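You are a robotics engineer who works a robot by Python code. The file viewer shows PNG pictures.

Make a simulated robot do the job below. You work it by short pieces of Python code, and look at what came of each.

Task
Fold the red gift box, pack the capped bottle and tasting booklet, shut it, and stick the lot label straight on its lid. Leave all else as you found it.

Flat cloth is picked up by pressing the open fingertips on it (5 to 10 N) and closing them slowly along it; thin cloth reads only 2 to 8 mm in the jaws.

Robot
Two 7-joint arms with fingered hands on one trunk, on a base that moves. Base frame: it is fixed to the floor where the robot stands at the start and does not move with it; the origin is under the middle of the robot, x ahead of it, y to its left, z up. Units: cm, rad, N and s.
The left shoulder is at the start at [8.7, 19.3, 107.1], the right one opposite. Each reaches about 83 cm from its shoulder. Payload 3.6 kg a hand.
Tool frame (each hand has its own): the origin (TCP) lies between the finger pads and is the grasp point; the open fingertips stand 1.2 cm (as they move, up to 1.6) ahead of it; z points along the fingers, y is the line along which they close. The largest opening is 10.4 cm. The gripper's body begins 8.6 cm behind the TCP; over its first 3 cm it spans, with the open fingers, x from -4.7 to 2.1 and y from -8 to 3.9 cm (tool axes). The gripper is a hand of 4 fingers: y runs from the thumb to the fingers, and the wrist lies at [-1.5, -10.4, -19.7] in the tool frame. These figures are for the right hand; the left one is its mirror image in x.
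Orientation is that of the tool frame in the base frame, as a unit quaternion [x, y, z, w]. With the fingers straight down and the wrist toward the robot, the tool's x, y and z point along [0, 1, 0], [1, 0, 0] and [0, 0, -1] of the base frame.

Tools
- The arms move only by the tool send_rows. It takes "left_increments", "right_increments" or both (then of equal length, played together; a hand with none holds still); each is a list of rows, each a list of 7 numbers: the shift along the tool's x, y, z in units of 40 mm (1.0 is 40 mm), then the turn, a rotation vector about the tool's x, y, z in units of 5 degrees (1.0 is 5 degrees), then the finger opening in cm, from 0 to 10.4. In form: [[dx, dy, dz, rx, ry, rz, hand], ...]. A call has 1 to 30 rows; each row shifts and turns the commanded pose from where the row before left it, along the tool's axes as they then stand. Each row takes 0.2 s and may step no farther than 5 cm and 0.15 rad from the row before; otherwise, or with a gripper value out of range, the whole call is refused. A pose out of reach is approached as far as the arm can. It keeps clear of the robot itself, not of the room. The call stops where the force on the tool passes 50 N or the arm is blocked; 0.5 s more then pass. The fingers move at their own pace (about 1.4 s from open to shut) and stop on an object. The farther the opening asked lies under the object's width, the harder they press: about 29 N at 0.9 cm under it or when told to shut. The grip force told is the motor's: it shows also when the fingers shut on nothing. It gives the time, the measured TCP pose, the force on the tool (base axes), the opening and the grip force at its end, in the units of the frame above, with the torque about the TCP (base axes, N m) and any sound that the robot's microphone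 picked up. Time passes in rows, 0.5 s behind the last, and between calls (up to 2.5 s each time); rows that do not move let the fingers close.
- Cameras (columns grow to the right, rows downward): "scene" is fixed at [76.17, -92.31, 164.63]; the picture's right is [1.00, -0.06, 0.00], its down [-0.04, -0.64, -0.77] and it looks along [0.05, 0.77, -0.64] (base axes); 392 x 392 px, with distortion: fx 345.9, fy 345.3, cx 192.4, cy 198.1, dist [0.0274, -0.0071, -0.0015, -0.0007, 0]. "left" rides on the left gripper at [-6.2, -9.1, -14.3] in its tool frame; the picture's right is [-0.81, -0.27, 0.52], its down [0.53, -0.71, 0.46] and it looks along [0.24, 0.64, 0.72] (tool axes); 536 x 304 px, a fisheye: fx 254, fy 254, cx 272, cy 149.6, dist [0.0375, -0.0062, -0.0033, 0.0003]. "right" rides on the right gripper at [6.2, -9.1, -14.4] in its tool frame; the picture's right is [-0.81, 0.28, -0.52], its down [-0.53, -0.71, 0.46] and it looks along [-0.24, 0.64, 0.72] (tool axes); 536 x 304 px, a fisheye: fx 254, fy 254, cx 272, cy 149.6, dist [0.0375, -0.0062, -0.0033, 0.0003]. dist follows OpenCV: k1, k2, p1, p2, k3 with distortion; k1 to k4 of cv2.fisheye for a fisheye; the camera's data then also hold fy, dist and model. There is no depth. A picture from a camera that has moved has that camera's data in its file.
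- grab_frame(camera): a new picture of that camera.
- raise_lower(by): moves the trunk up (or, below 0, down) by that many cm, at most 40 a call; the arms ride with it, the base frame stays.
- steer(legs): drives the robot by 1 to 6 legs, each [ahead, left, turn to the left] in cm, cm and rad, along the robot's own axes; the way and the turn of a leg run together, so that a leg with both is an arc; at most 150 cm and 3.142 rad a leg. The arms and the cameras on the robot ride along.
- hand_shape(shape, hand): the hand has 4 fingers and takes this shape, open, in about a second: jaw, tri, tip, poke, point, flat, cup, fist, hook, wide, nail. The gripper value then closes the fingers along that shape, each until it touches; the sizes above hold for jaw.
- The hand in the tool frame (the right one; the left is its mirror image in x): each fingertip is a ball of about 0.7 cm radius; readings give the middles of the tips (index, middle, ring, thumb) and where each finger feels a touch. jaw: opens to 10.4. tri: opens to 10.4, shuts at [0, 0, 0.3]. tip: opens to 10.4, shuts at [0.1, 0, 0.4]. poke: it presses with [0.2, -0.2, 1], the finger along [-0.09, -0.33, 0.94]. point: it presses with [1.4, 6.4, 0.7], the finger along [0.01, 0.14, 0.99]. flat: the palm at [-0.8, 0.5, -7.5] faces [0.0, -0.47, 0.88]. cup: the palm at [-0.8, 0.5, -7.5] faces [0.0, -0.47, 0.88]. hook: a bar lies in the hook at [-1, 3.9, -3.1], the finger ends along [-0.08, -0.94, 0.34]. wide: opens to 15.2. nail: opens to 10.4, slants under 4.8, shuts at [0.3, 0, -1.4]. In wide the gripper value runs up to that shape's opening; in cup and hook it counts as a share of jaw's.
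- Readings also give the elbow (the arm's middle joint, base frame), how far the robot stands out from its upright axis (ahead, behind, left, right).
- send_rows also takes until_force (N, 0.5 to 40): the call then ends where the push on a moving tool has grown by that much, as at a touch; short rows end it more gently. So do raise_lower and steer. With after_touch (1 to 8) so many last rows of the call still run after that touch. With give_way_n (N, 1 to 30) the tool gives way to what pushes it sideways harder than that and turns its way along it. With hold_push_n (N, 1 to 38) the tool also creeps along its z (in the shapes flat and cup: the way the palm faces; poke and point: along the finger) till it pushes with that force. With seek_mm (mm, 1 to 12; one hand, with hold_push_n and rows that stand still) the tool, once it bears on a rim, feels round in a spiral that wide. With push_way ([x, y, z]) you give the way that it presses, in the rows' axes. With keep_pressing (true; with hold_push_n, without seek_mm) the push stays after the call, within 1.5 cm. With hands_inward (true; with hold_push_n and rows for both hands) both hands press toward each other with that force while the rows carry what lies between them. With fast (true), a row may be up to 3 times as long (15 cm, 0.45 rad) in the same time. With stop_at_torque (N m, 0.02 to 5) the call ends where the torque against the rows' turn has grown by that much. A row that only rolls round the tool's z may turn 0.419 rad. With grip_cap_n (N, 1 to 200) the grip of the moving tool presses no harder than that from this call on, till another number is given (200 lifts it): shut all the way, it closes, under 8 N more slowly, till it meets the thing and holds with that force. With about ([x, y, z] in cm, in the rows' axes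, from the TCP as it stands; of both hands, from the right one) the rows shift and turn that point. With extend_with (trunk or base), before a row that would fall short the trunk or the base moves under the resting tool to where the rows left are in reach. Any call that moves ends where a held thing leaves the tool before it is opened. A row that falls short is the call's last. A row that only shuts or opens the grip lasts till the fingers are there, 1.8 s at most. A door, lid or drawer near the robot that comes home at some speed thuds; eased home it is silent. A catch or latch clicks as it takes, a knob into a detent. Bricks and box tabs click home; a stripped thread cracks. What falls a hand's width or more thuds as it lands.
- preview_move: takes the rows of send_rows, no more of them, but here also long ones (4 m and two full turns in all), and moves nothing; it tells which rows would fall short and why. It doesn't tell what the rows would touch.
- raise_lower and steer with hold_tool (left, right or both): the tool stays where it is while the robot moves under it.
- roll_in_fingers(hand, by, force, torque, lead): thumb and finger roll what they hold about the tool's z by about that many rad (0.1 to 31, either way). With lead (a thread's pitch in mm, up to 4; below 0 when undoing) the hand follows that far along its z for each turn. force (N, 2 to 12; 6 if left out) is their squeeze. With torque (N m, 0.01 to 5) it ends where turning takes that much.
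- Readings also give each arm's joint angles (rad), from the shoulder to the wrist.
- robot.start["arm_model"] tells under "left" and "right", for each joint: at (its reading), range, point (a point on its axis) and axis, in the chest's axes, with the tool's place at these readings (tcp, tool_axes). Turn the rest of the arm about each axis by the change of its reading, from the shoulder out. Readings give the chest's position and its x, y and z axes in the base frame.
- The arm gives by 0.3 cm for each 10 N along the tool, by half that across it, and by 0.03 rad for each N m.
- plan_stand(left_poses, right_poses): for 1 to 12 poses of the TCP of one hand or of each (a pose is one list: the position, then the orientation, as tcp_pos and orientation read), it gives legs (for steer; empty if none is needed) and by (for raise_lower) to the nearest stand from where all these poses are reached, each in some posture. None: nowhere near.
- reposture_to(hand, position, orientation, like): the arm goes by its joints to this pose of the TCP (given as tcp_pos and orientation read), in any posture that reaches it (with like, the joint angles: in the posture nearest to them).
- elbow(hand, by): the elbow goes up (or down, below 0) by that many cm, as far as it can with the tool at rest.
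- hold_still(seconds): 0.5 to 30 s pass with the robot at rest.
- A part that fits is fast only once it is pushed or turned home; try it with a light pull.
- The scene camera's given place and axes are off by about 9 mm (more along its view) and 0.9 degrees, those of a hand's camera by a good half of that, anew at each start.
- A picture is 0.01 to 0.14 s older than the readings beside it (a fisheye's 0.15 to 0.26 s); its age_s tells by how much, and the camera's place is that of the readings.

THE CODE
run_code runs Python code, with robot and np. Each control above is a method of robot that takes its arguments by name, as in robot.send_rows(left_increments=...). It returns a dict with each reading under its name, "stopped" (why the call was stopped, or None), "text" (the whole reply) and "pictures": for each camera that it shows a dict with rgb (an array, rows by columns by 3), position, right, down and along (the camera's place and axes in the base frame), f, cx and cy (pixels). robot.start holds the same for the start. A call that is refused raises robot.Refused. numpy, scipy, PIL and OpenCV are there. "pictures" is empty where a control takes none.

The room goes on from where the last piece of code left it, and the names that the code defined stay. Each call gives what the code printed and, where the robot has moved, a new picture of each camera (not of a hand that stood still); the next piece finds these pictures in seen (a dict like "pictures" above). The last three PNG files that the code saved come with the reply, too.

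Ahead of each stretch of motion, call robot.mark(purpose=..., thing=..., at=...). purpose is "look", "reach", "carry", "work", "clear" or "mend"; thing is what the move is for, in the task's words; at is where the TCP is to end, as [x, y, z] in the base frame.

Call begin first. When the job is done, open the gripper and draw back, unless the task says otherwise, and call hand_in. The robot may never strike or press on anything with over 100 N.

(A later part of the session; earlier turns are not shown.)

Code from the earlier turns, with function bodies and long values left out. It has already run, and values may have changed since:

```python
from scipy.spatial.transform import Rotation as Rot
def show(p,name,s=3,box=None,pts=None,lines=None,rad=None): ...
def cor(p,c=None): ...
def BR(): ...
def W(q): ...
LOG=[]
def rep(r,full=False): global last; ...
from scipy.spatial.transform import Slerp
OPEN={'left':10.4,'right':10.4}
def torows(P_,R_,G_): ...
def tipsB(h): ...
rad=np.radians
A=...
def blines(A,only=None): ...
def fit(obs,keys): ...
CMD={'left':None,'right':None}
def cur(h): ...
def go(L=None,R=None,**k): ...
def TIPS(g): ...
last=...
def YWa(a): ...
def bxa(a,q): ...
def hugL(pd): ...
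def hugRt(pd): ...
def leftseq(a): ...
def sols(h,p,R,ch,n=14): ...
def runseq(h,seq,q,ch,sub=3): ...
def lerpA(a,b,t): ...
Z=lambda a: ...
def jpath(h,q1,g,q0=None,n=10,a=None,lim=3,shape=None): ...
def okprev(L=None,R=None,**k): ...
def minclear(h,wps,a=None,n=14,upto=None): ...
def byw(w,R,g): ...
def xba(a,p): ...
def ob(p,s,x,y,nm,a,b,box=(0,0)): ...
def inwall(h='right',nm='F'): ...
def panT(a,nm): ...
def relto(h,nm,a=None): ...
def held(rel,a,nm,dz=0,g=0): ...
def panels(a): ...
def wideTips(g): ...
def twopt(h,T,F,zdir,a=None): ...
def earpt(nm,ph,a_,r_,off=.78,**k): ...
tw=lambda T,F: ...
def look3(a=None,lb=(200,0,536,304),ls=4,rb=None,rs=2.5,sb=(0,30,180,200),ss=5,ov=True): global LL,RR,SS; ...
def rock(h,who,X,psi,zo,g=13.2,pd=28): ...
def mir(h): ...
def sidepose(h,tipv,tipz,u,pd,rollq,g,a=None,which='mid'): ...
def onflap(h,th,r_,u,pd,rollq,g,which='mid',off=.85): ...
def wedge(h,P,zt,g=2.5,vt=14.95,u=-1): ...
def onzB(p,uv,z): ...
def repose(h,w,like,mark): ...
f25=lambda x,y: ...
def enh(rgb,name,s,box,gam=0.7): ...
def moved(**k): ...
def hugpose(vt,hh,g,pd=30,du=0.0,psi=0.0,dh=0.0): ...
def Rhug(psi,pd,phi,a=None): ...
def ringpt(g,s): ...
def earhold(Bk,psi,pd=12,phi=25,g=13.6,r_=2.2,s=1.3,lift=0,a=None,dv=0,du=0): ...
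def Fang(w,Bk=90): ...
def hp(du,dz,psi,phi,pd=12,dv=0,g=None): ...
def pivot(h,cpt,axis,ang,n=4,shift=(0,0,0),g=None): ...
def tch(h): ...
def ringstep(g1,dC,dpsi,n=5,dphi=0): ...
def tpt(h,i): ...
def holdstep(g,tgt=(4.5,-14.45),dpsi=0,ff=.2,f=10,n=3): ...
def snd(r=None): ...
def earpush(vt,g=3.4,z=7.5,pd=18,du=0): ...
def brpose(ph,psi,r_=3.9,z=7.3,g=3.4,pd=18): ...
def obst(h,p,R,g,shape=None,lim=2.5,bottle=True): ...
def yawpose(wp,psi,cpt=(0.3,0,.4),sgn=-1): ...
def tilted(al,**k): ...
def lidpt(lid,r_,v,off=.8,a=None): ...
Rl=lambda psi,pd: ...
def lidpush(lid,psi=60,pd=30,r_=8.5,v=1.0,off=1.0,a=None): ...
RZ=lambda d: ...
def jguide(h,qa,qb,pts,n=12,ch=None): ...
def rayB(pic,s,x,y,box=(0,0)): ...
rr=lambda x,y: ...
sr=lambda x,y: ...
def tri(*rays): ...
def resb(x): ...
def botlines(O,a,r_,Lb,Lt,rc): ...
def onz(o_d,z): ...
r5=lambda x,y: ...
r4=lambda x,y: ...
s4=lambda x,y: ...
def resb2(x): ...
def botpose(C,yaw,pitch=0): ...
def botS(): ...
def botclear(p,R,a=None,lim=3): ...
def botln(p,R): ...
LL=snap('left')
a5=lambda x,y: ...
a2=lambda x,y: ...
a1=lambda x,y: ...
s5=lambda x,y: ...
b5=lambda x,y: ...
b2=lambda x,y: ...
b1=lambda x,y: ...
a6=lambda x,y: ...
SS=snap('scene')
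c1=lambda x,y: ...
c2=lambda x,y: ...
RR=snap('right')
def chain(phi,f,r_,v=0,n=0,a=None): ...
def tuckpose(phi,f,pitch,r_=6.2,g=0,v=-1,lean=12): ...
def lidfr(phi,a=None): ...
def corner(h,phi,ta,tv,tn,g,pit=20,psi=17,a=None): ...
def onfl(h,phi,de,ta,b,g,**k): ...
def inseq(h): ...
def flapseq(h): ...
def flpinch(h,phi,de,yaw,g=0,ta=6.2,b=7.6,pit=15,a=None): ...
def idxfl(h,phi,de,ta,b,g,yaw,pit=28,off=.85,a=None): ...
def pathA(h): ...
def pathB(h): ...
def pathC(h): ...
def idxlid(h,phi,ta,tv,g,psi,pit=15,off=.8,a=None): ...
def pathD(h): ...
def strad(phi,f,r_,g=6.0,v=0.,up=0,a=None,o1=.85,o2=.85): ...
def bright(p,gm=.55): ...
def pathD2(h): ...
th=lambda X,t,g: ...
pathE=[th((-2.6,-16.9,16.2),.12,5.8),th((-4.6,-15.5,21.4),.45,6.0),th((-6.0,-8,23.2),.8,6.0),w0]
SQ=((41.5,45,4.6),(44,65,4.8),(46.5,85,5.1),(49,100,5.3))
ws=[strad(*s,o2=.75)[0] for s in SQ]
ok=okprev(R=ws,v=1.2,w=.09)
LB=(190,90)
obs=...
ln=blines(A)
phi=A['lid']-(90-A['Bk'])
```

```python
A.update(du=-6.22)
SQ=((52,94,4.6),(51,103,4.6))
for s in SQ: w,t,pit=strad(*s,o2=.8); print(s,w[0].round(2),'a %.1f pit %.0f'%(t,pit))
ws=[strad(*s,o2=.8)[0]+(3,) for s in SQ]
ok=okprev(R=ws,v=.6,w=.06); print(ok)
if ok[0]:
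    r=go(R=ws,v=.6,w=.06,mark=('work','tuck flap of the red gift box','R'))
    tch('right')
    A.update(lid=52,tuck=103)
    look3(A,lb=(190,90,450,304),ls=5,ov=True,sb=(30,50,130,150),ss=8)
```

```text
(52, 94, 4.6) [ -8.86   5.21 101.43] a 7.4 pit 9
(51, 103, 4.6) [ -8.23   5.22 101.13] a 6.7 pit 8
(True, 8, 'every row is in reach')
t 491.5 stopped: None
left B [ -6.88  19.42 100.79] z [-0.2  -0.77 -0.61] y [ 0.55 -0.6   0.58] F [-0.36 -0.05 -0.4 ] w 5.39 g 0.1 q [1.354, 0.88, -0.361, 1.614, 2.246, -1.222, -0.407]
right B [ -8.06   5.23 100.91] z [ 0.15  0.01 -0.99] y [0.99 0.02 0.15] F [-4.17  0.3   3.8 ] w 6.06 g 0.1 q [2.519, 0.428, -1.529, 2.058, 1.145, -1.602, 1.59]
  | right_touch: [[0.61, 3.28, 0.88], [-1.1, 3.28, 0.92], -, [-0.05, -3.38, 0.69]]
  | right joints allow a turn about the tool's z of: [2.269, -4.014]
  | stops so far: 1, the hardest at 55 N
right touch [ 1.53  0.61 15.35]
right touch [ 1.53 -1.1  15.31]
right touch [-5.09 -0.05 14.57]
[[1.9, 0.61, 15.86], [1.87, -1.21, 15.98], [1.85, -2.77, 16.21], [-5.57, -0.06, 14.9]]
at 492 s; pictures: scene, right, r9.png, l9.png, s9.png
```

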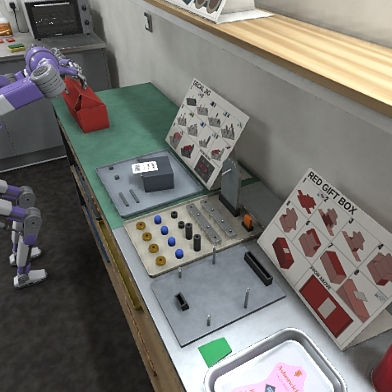

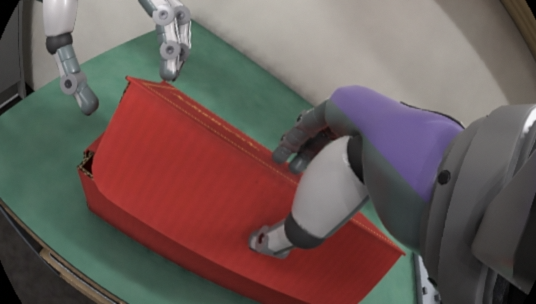

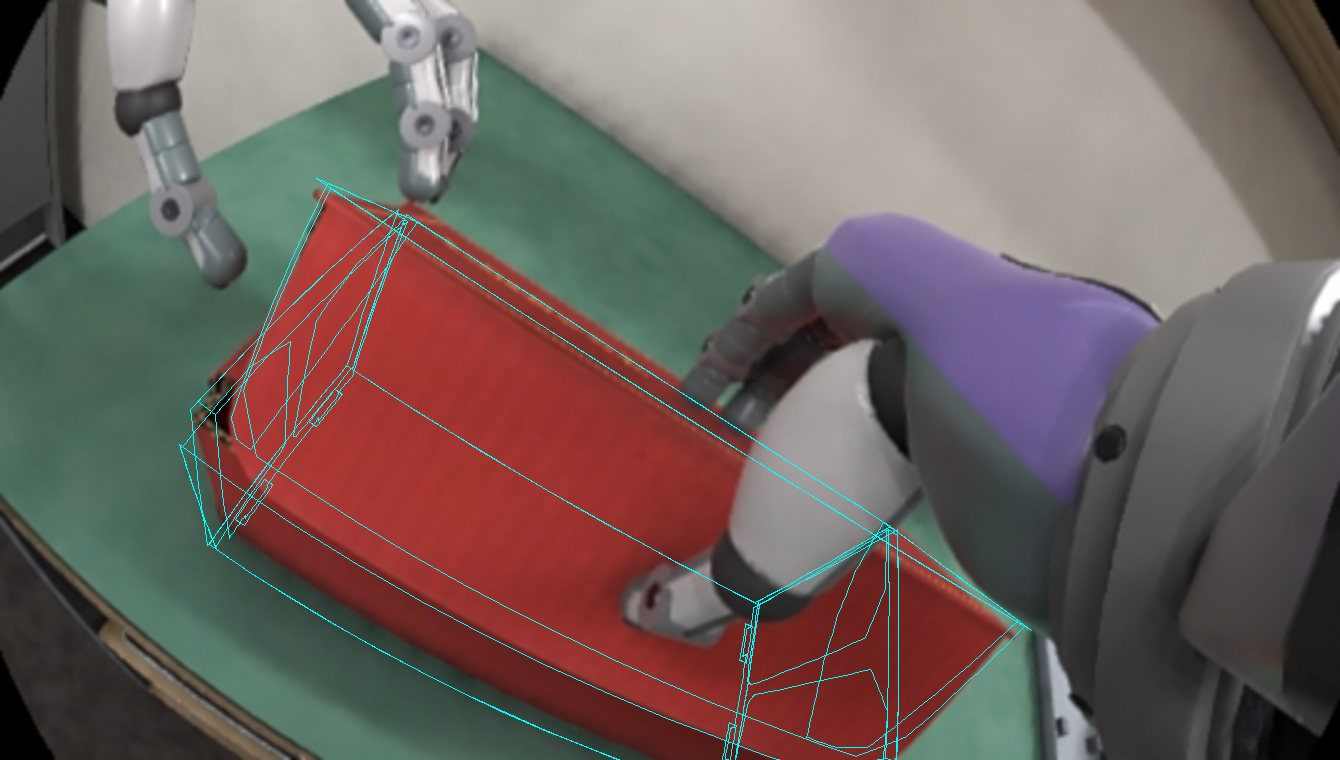

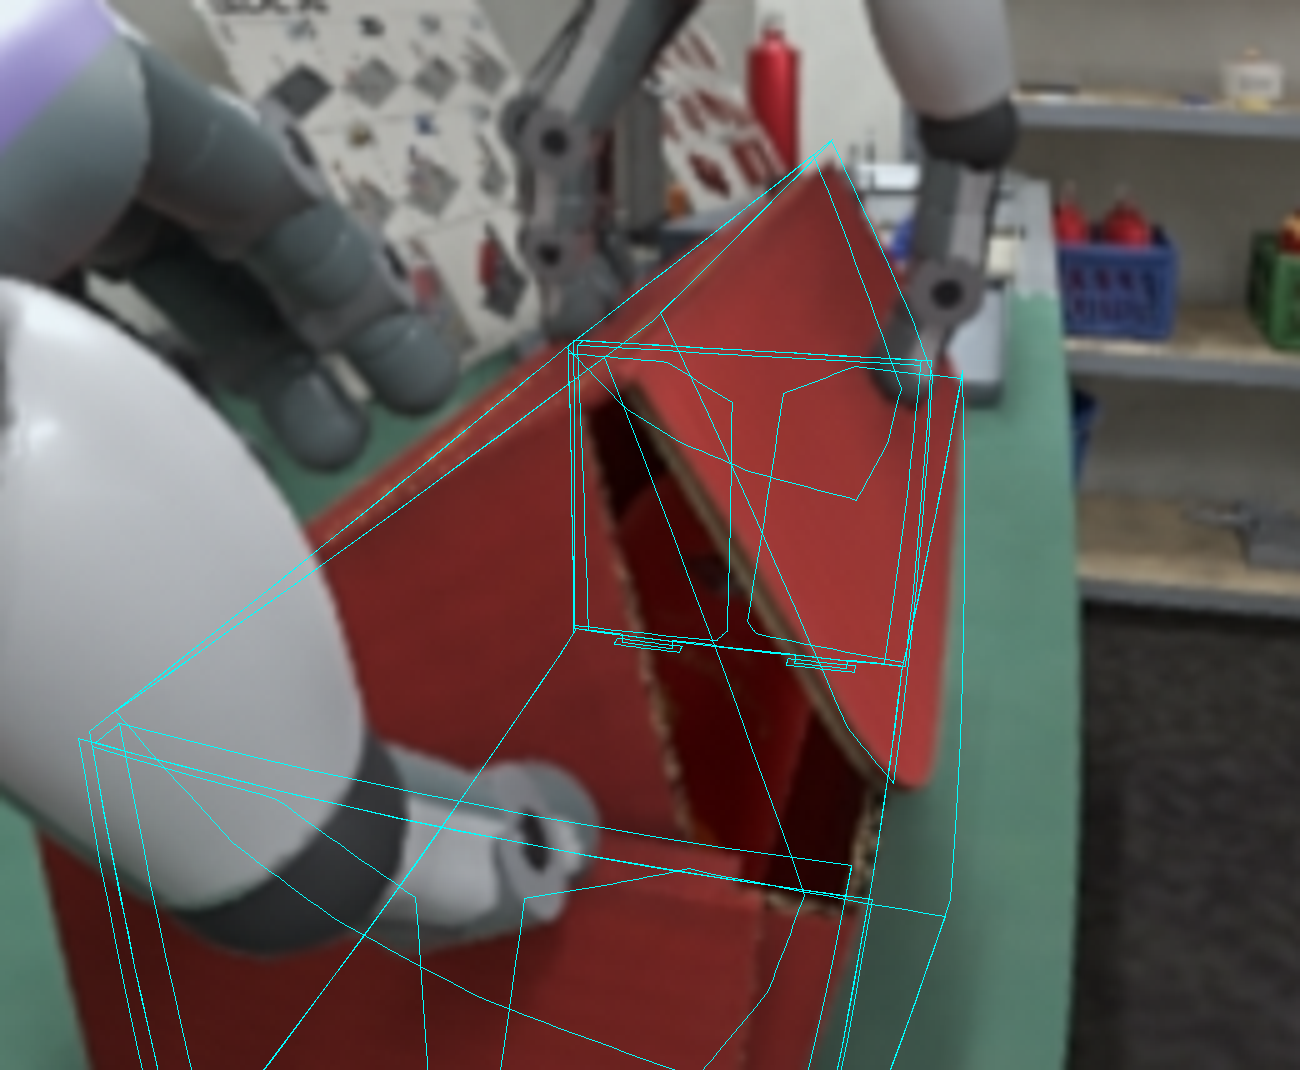

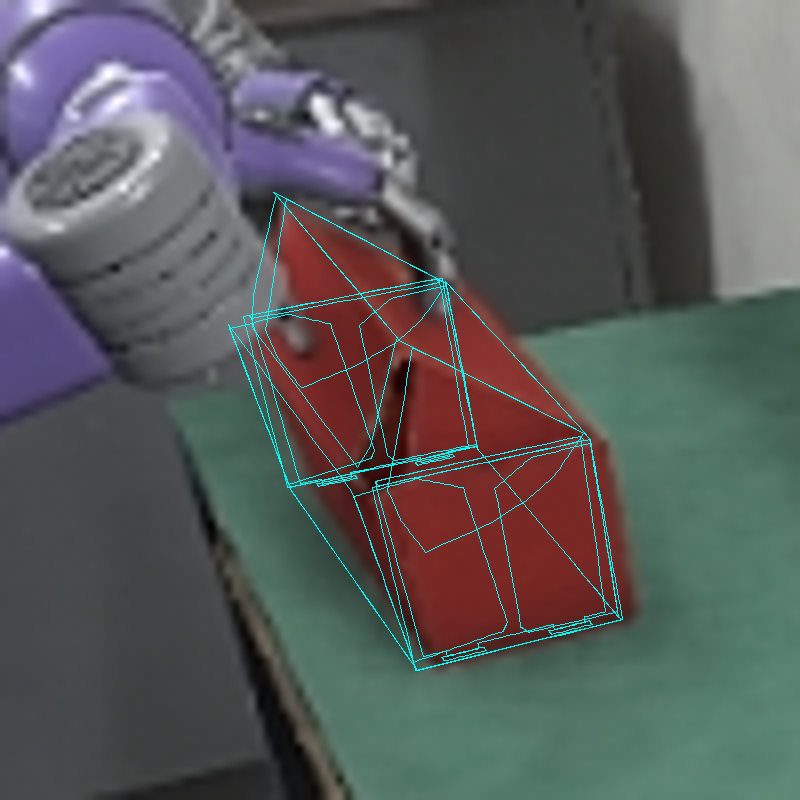

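```python
SB=(30,50)
obs=[ob(LL,5,622,380,'lid',13.18,11.9,LB),ob(LL,5,830,163,'lid',-13.18,11.9,LB),ob(LL,5,920,780,'tuck',11.4,8,LB),ob(LL,5,860,913,'F',13.8,11.35,LB),ob(LL,5,752,905,'oL',-6.2,11.45,LB),
     ob(RR,2.5,316,192,'lid',13.18,11.9),ob(RR,2.5,198,420,'F',13.8,11.35),ob(RR,2.5,1015,634,'lid',-13.18,11.9),
     ob(SS,8,641,614,'base',-14.35,6.3,SB),ob(SS,8,610,440,'oR',6.3,11.45,SB),ob(SS,8,434,667,'base',-14.35,-6.3,SB)]
fit(obs,['du','dv','yaw','lid','tuck','F'])
ln=blines(A); show(bright(cor(RR)),'r9.png',s=2.5,lines=ln); show(bright(cor(LL)),'l9.png',s=5,box=(190,90,450,304),lines=ln); show(bright(cor(SS)),'s9.png',s=12,box=(50,70,120,140))
phi=A['lid']-(90-A['Bk']); print(phi,xba(A,chain(phi,A['tuck'],8)),xba(A,chain(phi,A['tuck'],0))); tch('right'); tch('left')
r=robot.hold_still(seconds=.5) if False else None
print(last['right_torque'], [ (l['time_s'],np.round(BR().inv().apply(l['right_force']),1).tolist()) for l in LOG[-8:]])
```

```text
{'du': -5.35, 'dv': 5.36, 'yaw': 0.34, 'lid': 56.59, 'tuck': 90.95, 'F': 84.59} res [-1.7  0.2 -0.3  0.1  0.4  4.   1.3 -3.1  6.5 -1.9  0.8 -0.5 -0.  -2.1 -1.2 -0.1 -0.8  0.5 -1.1 -0.4 -0.9  0.1]
55.63270619752501 [-7.84  0.   11.39] [-3.43 -0.   18.07]
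right touch [ 0.65  0.54 15.35]
right touch [ 0.68 -1.17 15.31]
right touch [-5.95 -0.21 14.57]
[[1.02, 0.54, 15.86], [1.02, -1.28, 15.98], [1.02, -2.84, 16.21], [-6.44, -0.23, 14.9]]
[[-0.13, 11.57, 17.7], [1.32, 11.95, 16.71], [2.6, 12.64, 16.14], [-3.47, 15.89, 13.37]]
[-0.03, 0.1, -0.03] [(473.3, [0.4, -1.7, 1.0]), (476.2, [-0.5, 0.0, 0.1]), (478.3, [0.8, -0.8, -0.8]), (480.4, [2.1, 0.3, 1.8]), (482.6, [1.5, 0.7, 1.4]), (486.0, [-1.5, -0.1, 1.4]), (488.5, [-4.1, -0.1, 3.9]), (491.5, [-4.2, 0.3, 3.8])]
at 492 s; pictures: r9.png, l9.png, s9.png
```

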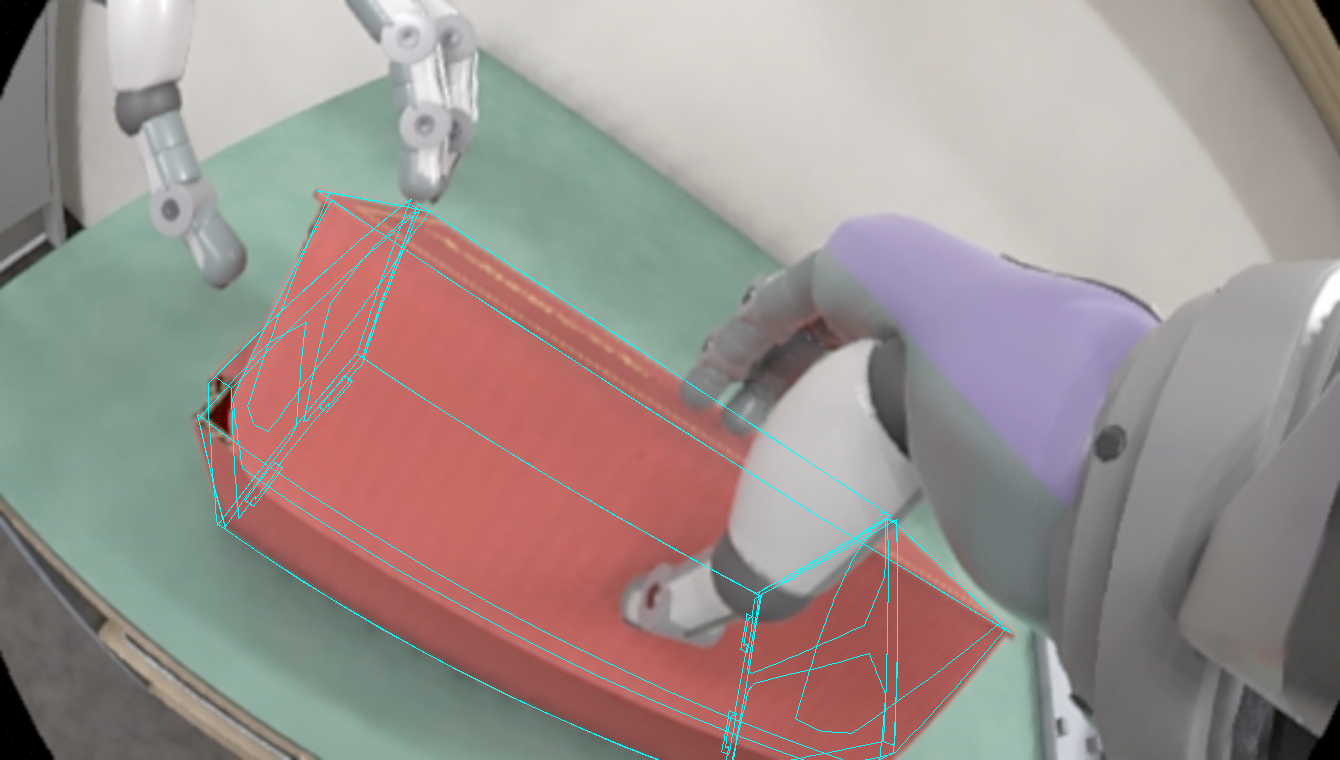

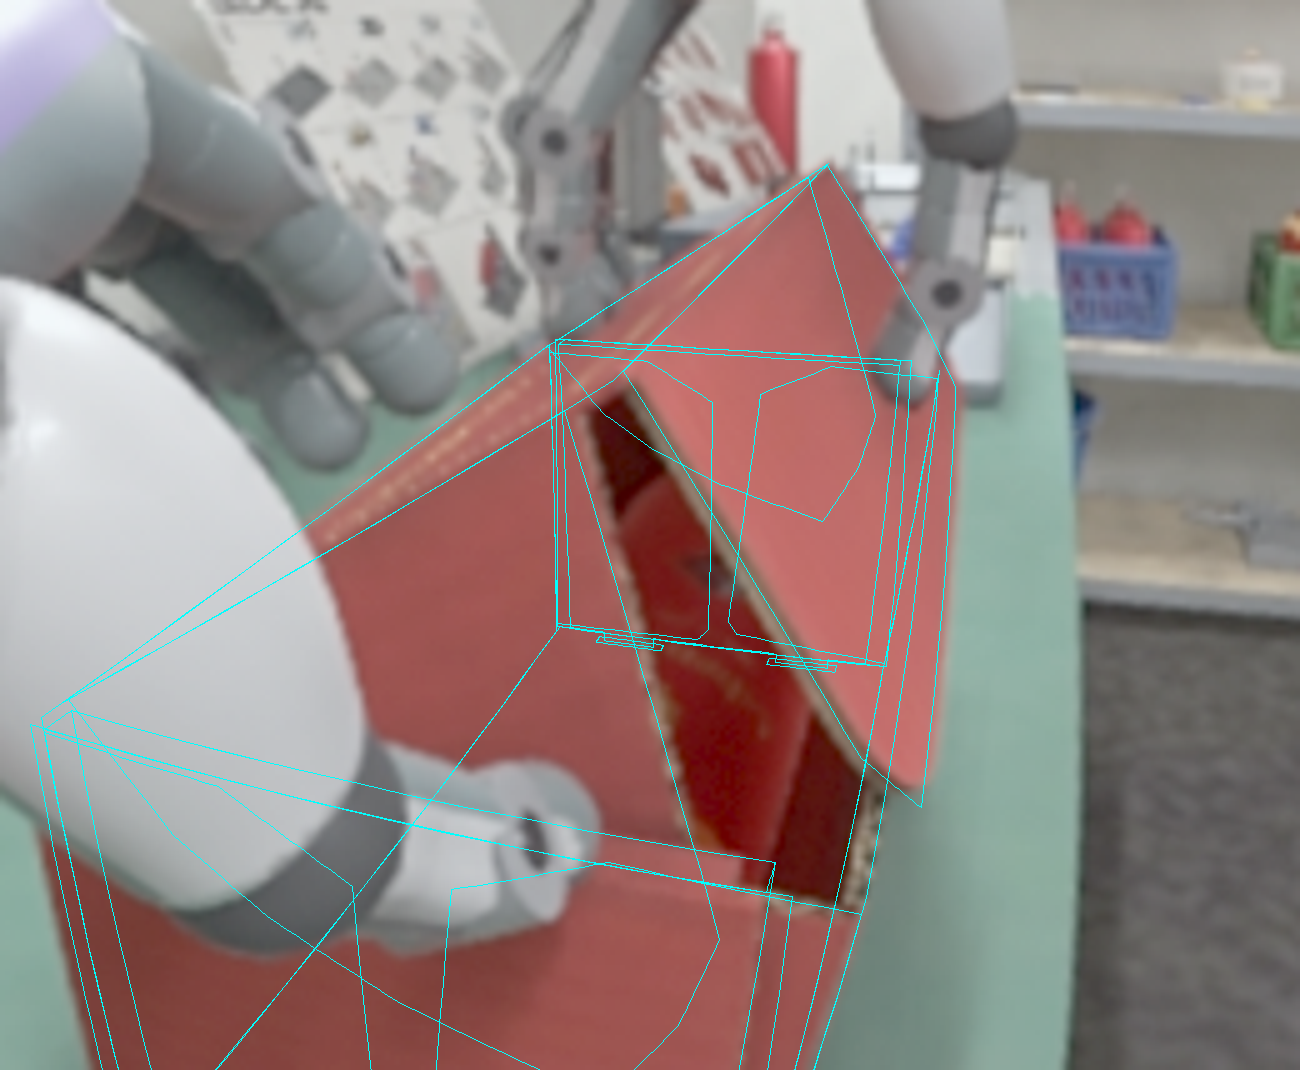

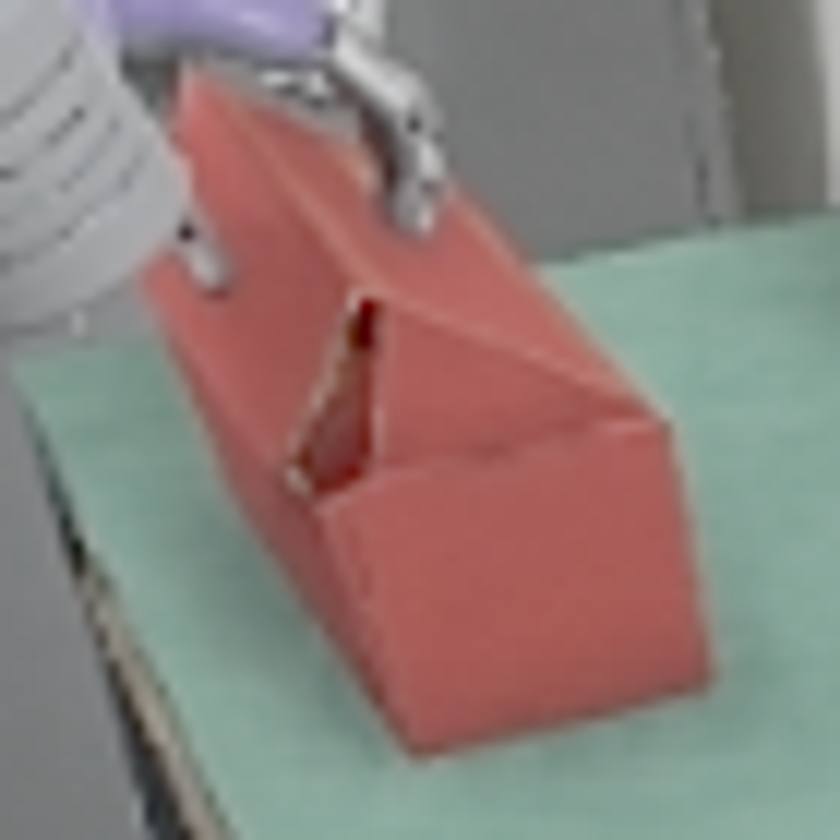

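```python
def rotabout(p,R,C,ang):
    "turn a pose about the box's v axis through C; ang>0 closes the lid"
    Q=Rot.from_rotvec(YWa(A).apply([0,-1,0])*rad(ang)); return C+Q.apply(p-C),Q*R
p,R=cur('right'); Hh=bxa(A,lidfr(0)[0]); T=tipsB('right')[3]
p1,R1=rotabout(p,R,Hh,-4.5); T1=rotabout(T,R,Hh,-4.5)[0]; p1,R1=rotabout(p1,R1,T1,-1.6)
print(xba(A,T),xba(A,T1),[xba(A,p1+R1.apply(t)).round(2) for t in wideTips(6.05)[[0,3]]])
ws=[(p1,R1,6.0,4)]
ok=okprev(R=ws,v=.6,w=.06); print(ok)
if ok[0]:
    r=go(R=ws,v=.6,w=.06,mark=('work','tuck flap of the red gift box','R'))
    tch('right')
    A.update(lid=52.3,tuck=92)
    look3(A,lb=(190,90,450,304),ls=5,ov=True,sb=(30,50,130,150),ss=8)
```

```text
[-6.44 -0.23 14.9 ] [-6.12 -0.23 15.89] [array([ 1.43,  0.55, 16.06]), array([-6.05, -0.17, 15.84])]
(True, 6, 'every row is in reach')
t 493.3 stopped: None
left B [ -6.87  19.42 100.78] z [-0.2  -0.77 -0.61] y [ 0.55 -0.6   0.58] F [-0.96 -0.87  0.1 ] w 5.39 g 0.0 q [1.354, 0.88, -0.361, 1.614, 2.246, -1.222, -0.407]
right B [ -7.72   5.23 101.48] z [ 0.05  0.01 -1.  ] y [1.   0.02 0.05] F [-3.14  0.37  4.3 ] w 6.07 g 5.4 q [2.515, 0.414, -1.496, 1.953, 1.251, -1.606, 1.501]
  | right_touch: [[0.58, 3.17, 0.79], [-1.25, 3.6, 1.1], -, [0.1, -3.45, 0.7]]
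  | right joints allow a turn about the tool's z of: [2.269, -2.967]
  | stops so far: 1, the hardest at 55 N
right touch [ 0.82  0.5  15.65]
right touch [ 1.29 -1.33 15.35]
right touch [-5.79 -0.07 15.47]
[[1.21, 0.49, 16.07], [1.36, -1.3, 16.18], [1.1, -2.87, 16.51], [-6.23, -0.17, 15.79]]
at 493 s; pictures: scene, right, r9.png, l9.png, s9.png
```

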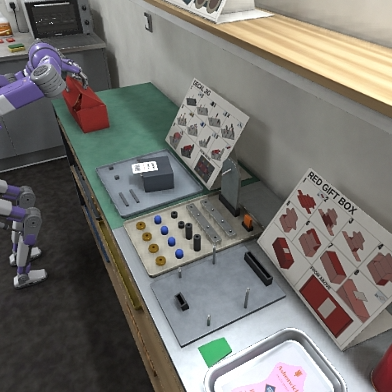

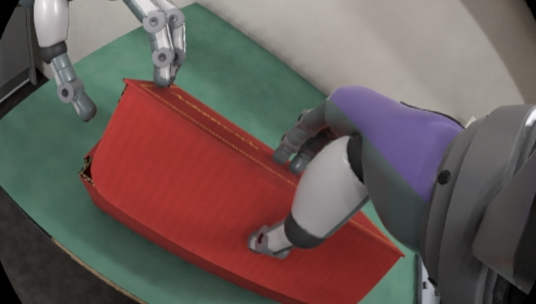

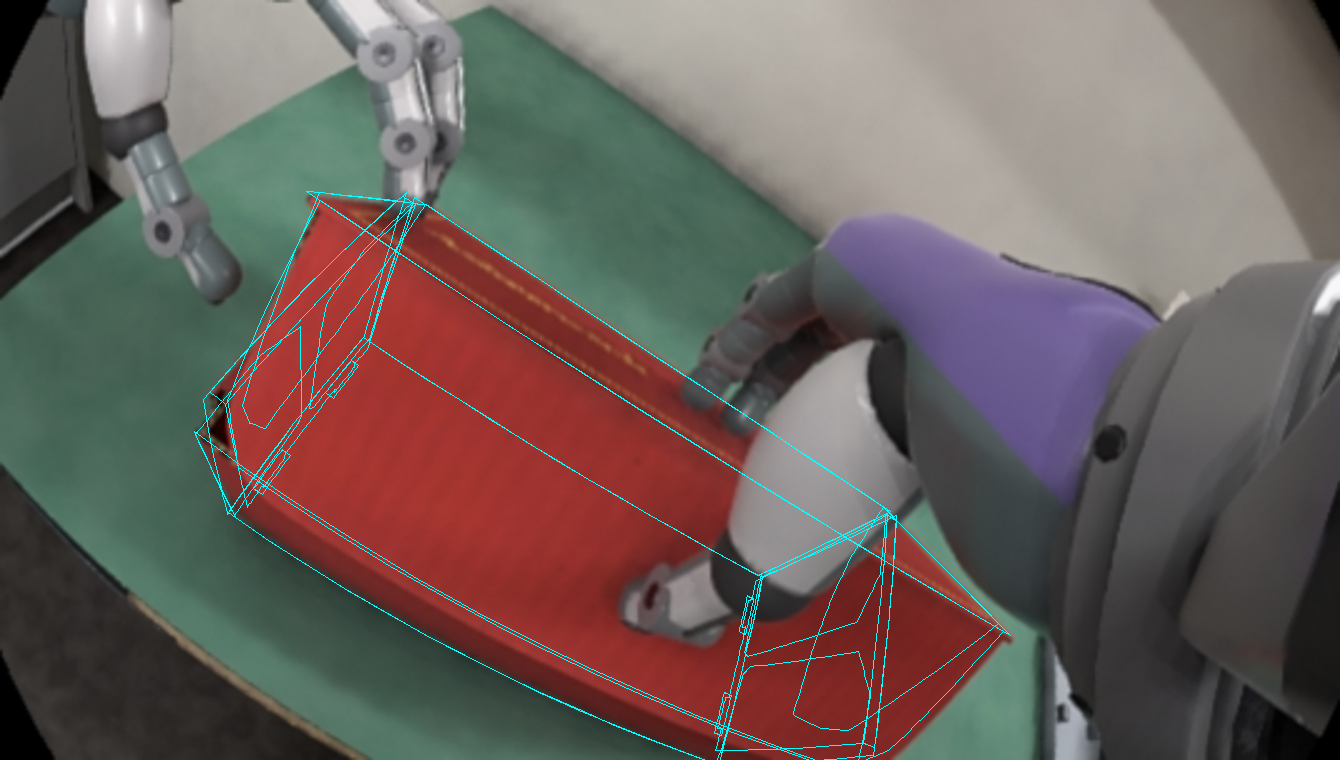

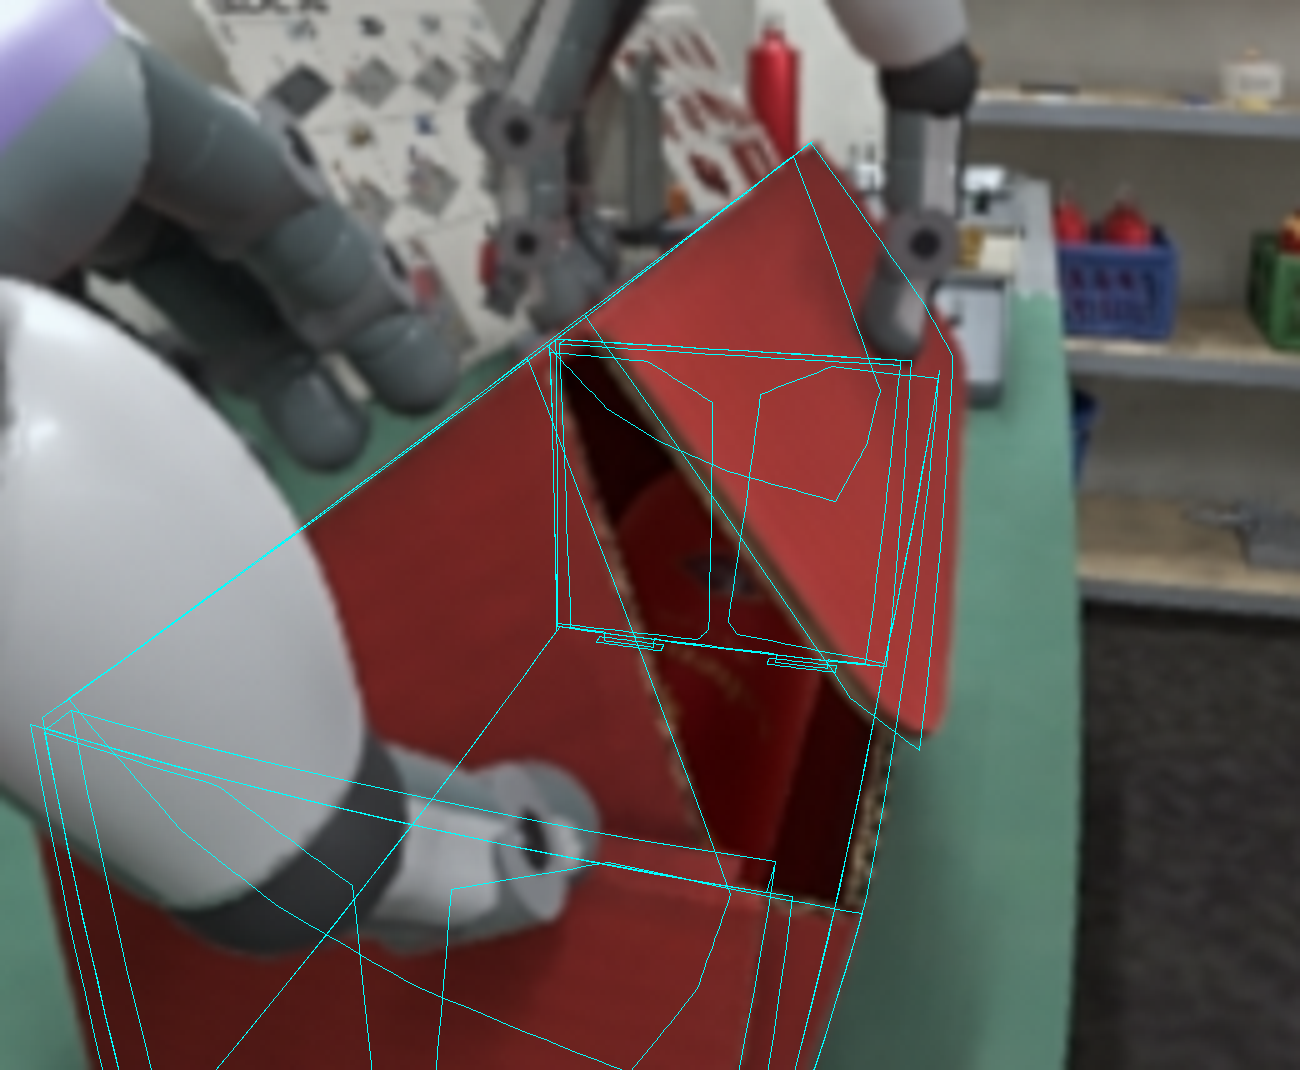

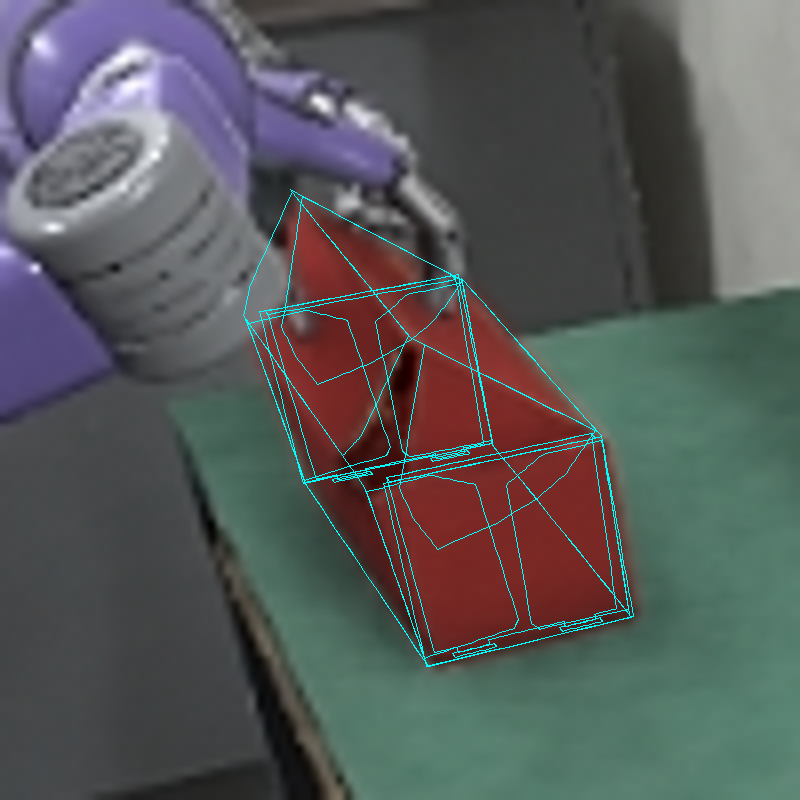

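```python
p,R=cur('right'); U=YWa(A).apply([1,0,0]); Zv=np.array([0,0,1.])
R1=Rot.from_rotvec(YWa(A).apply([0,-1,0])*rad(3.3))*R; p1=p+.5*U-.15*Zv
rows=torows(np.array([p+(p1-p)*t for t in(0,.33,.66,1,1,1)]),Slerp([0,1],Rot.concatenate([R,R1]))([0,.33,.66,1,1,1]),np.full(6,5.65))
robot.mark(purpose='work',thing='tuck flap of the red gift box',at=[round(float(x),1) for x in W(p1)])
r=rep(robot.send_rows(right_increments=rows,grip_cap_n=11)); OPEN['right']=5.65; CMD['right']=R1
tch('right')
A.update(lid=53,tuck=103)
look3(A,lb=(190,90,450,304),ls=5,ov=True,sb=(30,50,130,150),ss=8)
```

```text
t 494.4 stopped: None
left B [ -6.87  19.41 100.8 ] z [-0.2  -0.77 -0.61] y [ 0.56 -0.6   0.58] F [-0.18  0.08 -0.9 ] w 5.42 g 0.0 q [1.354, 0.88, -0.361, 1.614, 2.246, -1.22, -0.407]
right B [ -7.22   5.2  101.4 ] z [ 0.1   0.01 -1.  ] y [0.99 0.02 0.1 ] F [-3.14  0.37  4.  ] w 5.87 g 5.0 q [2.512, 0.421, -1.508, 1.979, 1.197, -1.595, 1.518]
  | left_mean force: [0.4, -0.13, 0.13]
  | right_mean force: [-3.22, -1.78, 3.22]
  | right_touch: [[0.63, 3.12, 0.74], [-1.15, 3.14, 0.85], -, [0.06, -3.29, 0.67]]
  | right joints allow a turn about the tool's z of: [2.269, -3.665]
  | stops so far: 1, the hardest at 55 N
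right touch [ 1.3   0.52 15.8 ]
right touch [ 1.36 -1.26 15.69]
right touch [-5.08 -0.14 15.24]
[[1.62, 0.44, 16.13], [1.62, -1.13, 16.18], [1.4, -2.93, 16.48], [-5.51, -0.19, 15.55]]
at 494 s; pictures: scene, right, r9.png, l9.png, s9.png
```

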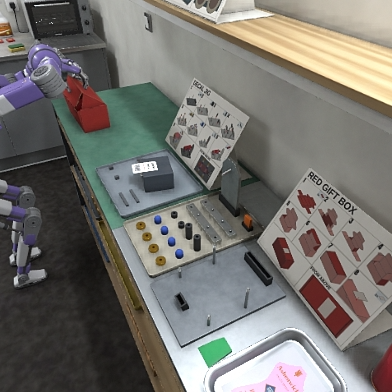

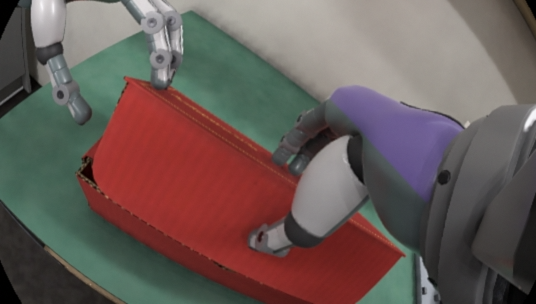

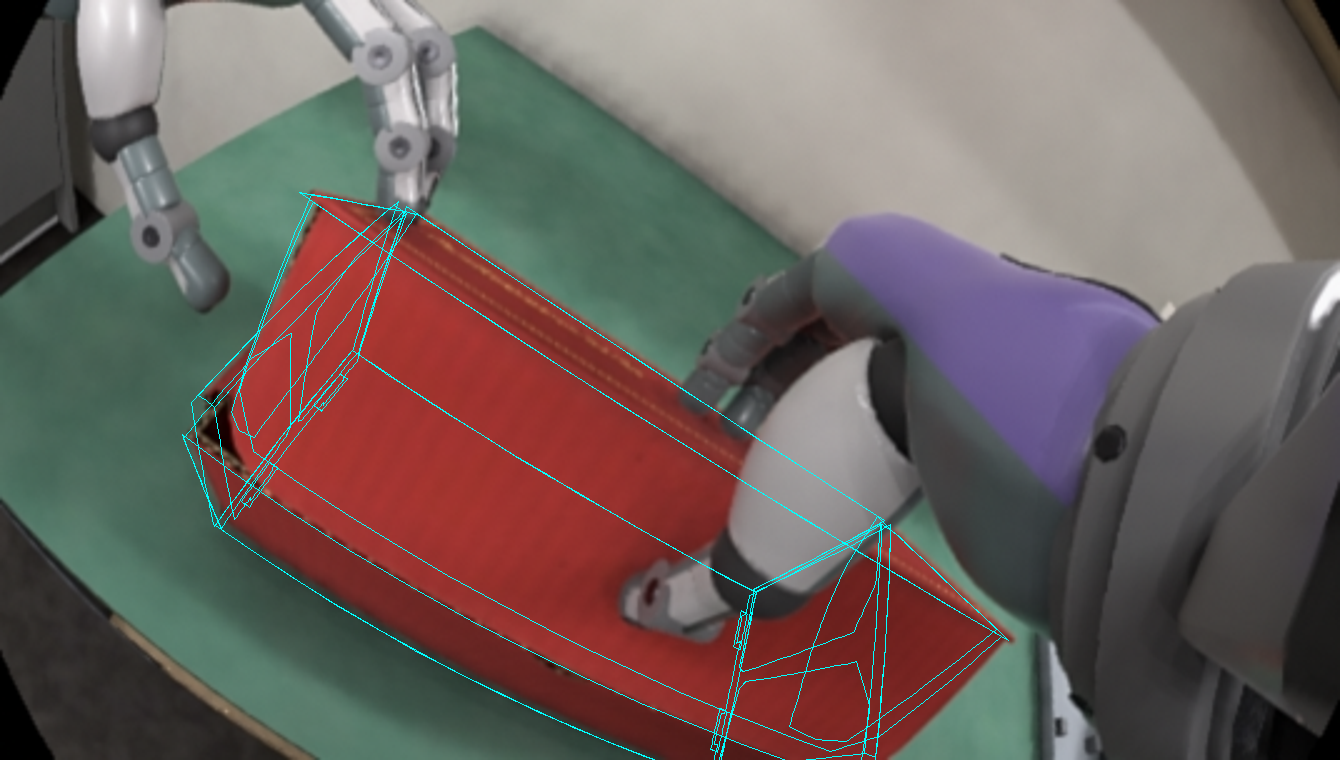

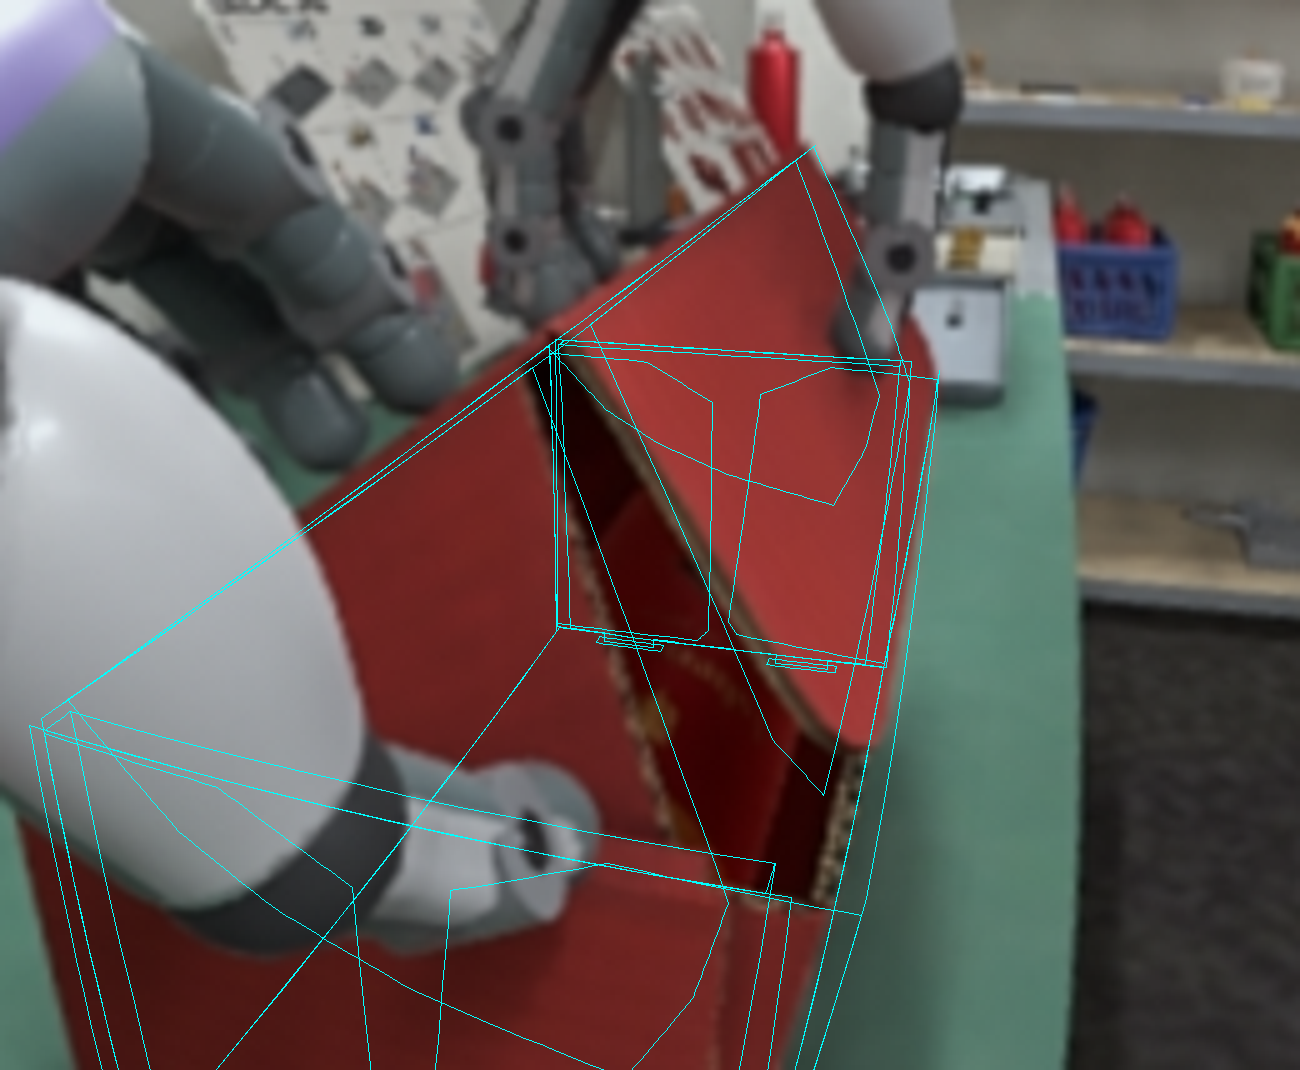

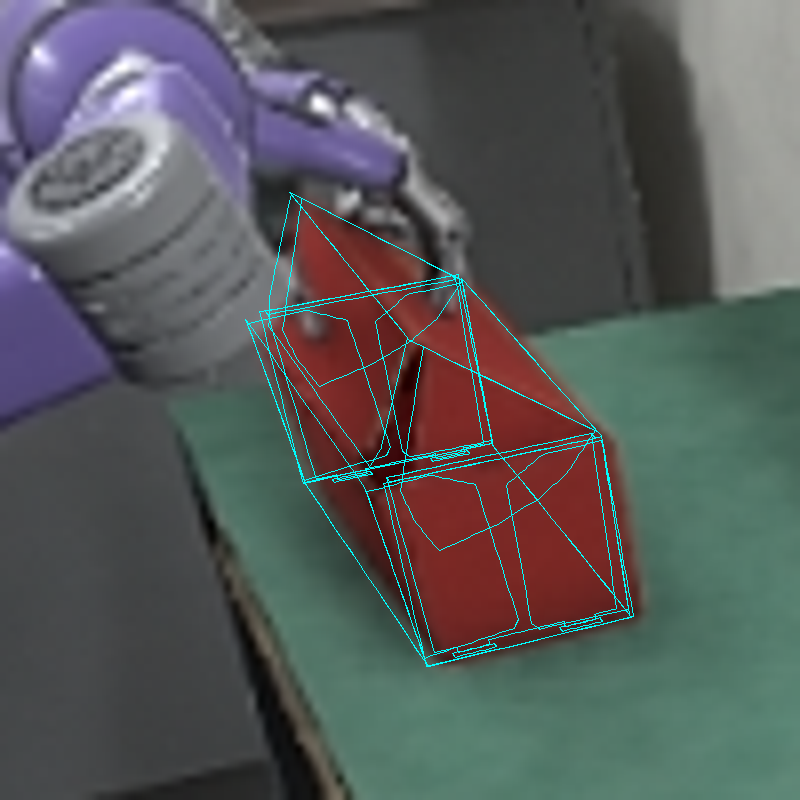

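```python
A.update(du=-4.92)
p,R=cur('right')
R1=Rot.from_rotvec(YWa(A).apply([0,-1,0])*rad(2.5))*R; p1=p+.3*U-.15*Zv
ts=[0,.1,.4,.7,1,1]
rows=torows(np.array([p+(p1-p)*t for t in ts]),Slerp([0,1],Rot.concatenate([R,R1]))(ts),np.full(6,4.85))
robot.mark(purpose='work',thing='tuck flap of the red gift box',at=[round(float(x),1) for x in W(p1)])
r=rep(robot.send_rows(right_increments=rows,grip_cap_n=11)); OPEN['right']=4.85; CMD['right']=R1
tch('right')
A.update(lid=53,tuck=103)
look3(A,lb=(190,90,450,304),ls=5,ov=True,sb=(30,50,130,150),ss=8)
```

```text
t 495.6 stopped: None
left B [ -6.88  19.42 100.79] z [-0.2  -0.77 -0.61] y [ 0.56 -0.6   0.58] F [0.66 0.24 0.  ] w 5.42 g 0.0 q [1.354, 0.88, -0.361, 1.614, 2.246, -1.22, -0.407]
right B [ -7.     5.17 101.24] z [ 0.14  0.01 -0.99] y [0.99 0.02 0.14] F [-3.39 -0.4   2.4 ] w 5.71 g 5.2 q [2.51, 0.422, -1.52, 2.005, 1.148, -1.592, 1.543]
  | right_touch: [-, -, -, [0.0, -3.27, 0.73]]
  | right joints allow a turn about the tool's z of: [2.269, -3.84]
  | stops so far: 1, the hardest at 55 N
right touch [-5.21 -0.22 14.89]
[[1.34, 0.53, 16.23], [1.41, -1.16, 16.16], [1.18, -2.95, 16.46], [-5.69, -0.21, 15.24]]
at 496 s; pictures: scene, r9.png, l9.png, s9.png
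```

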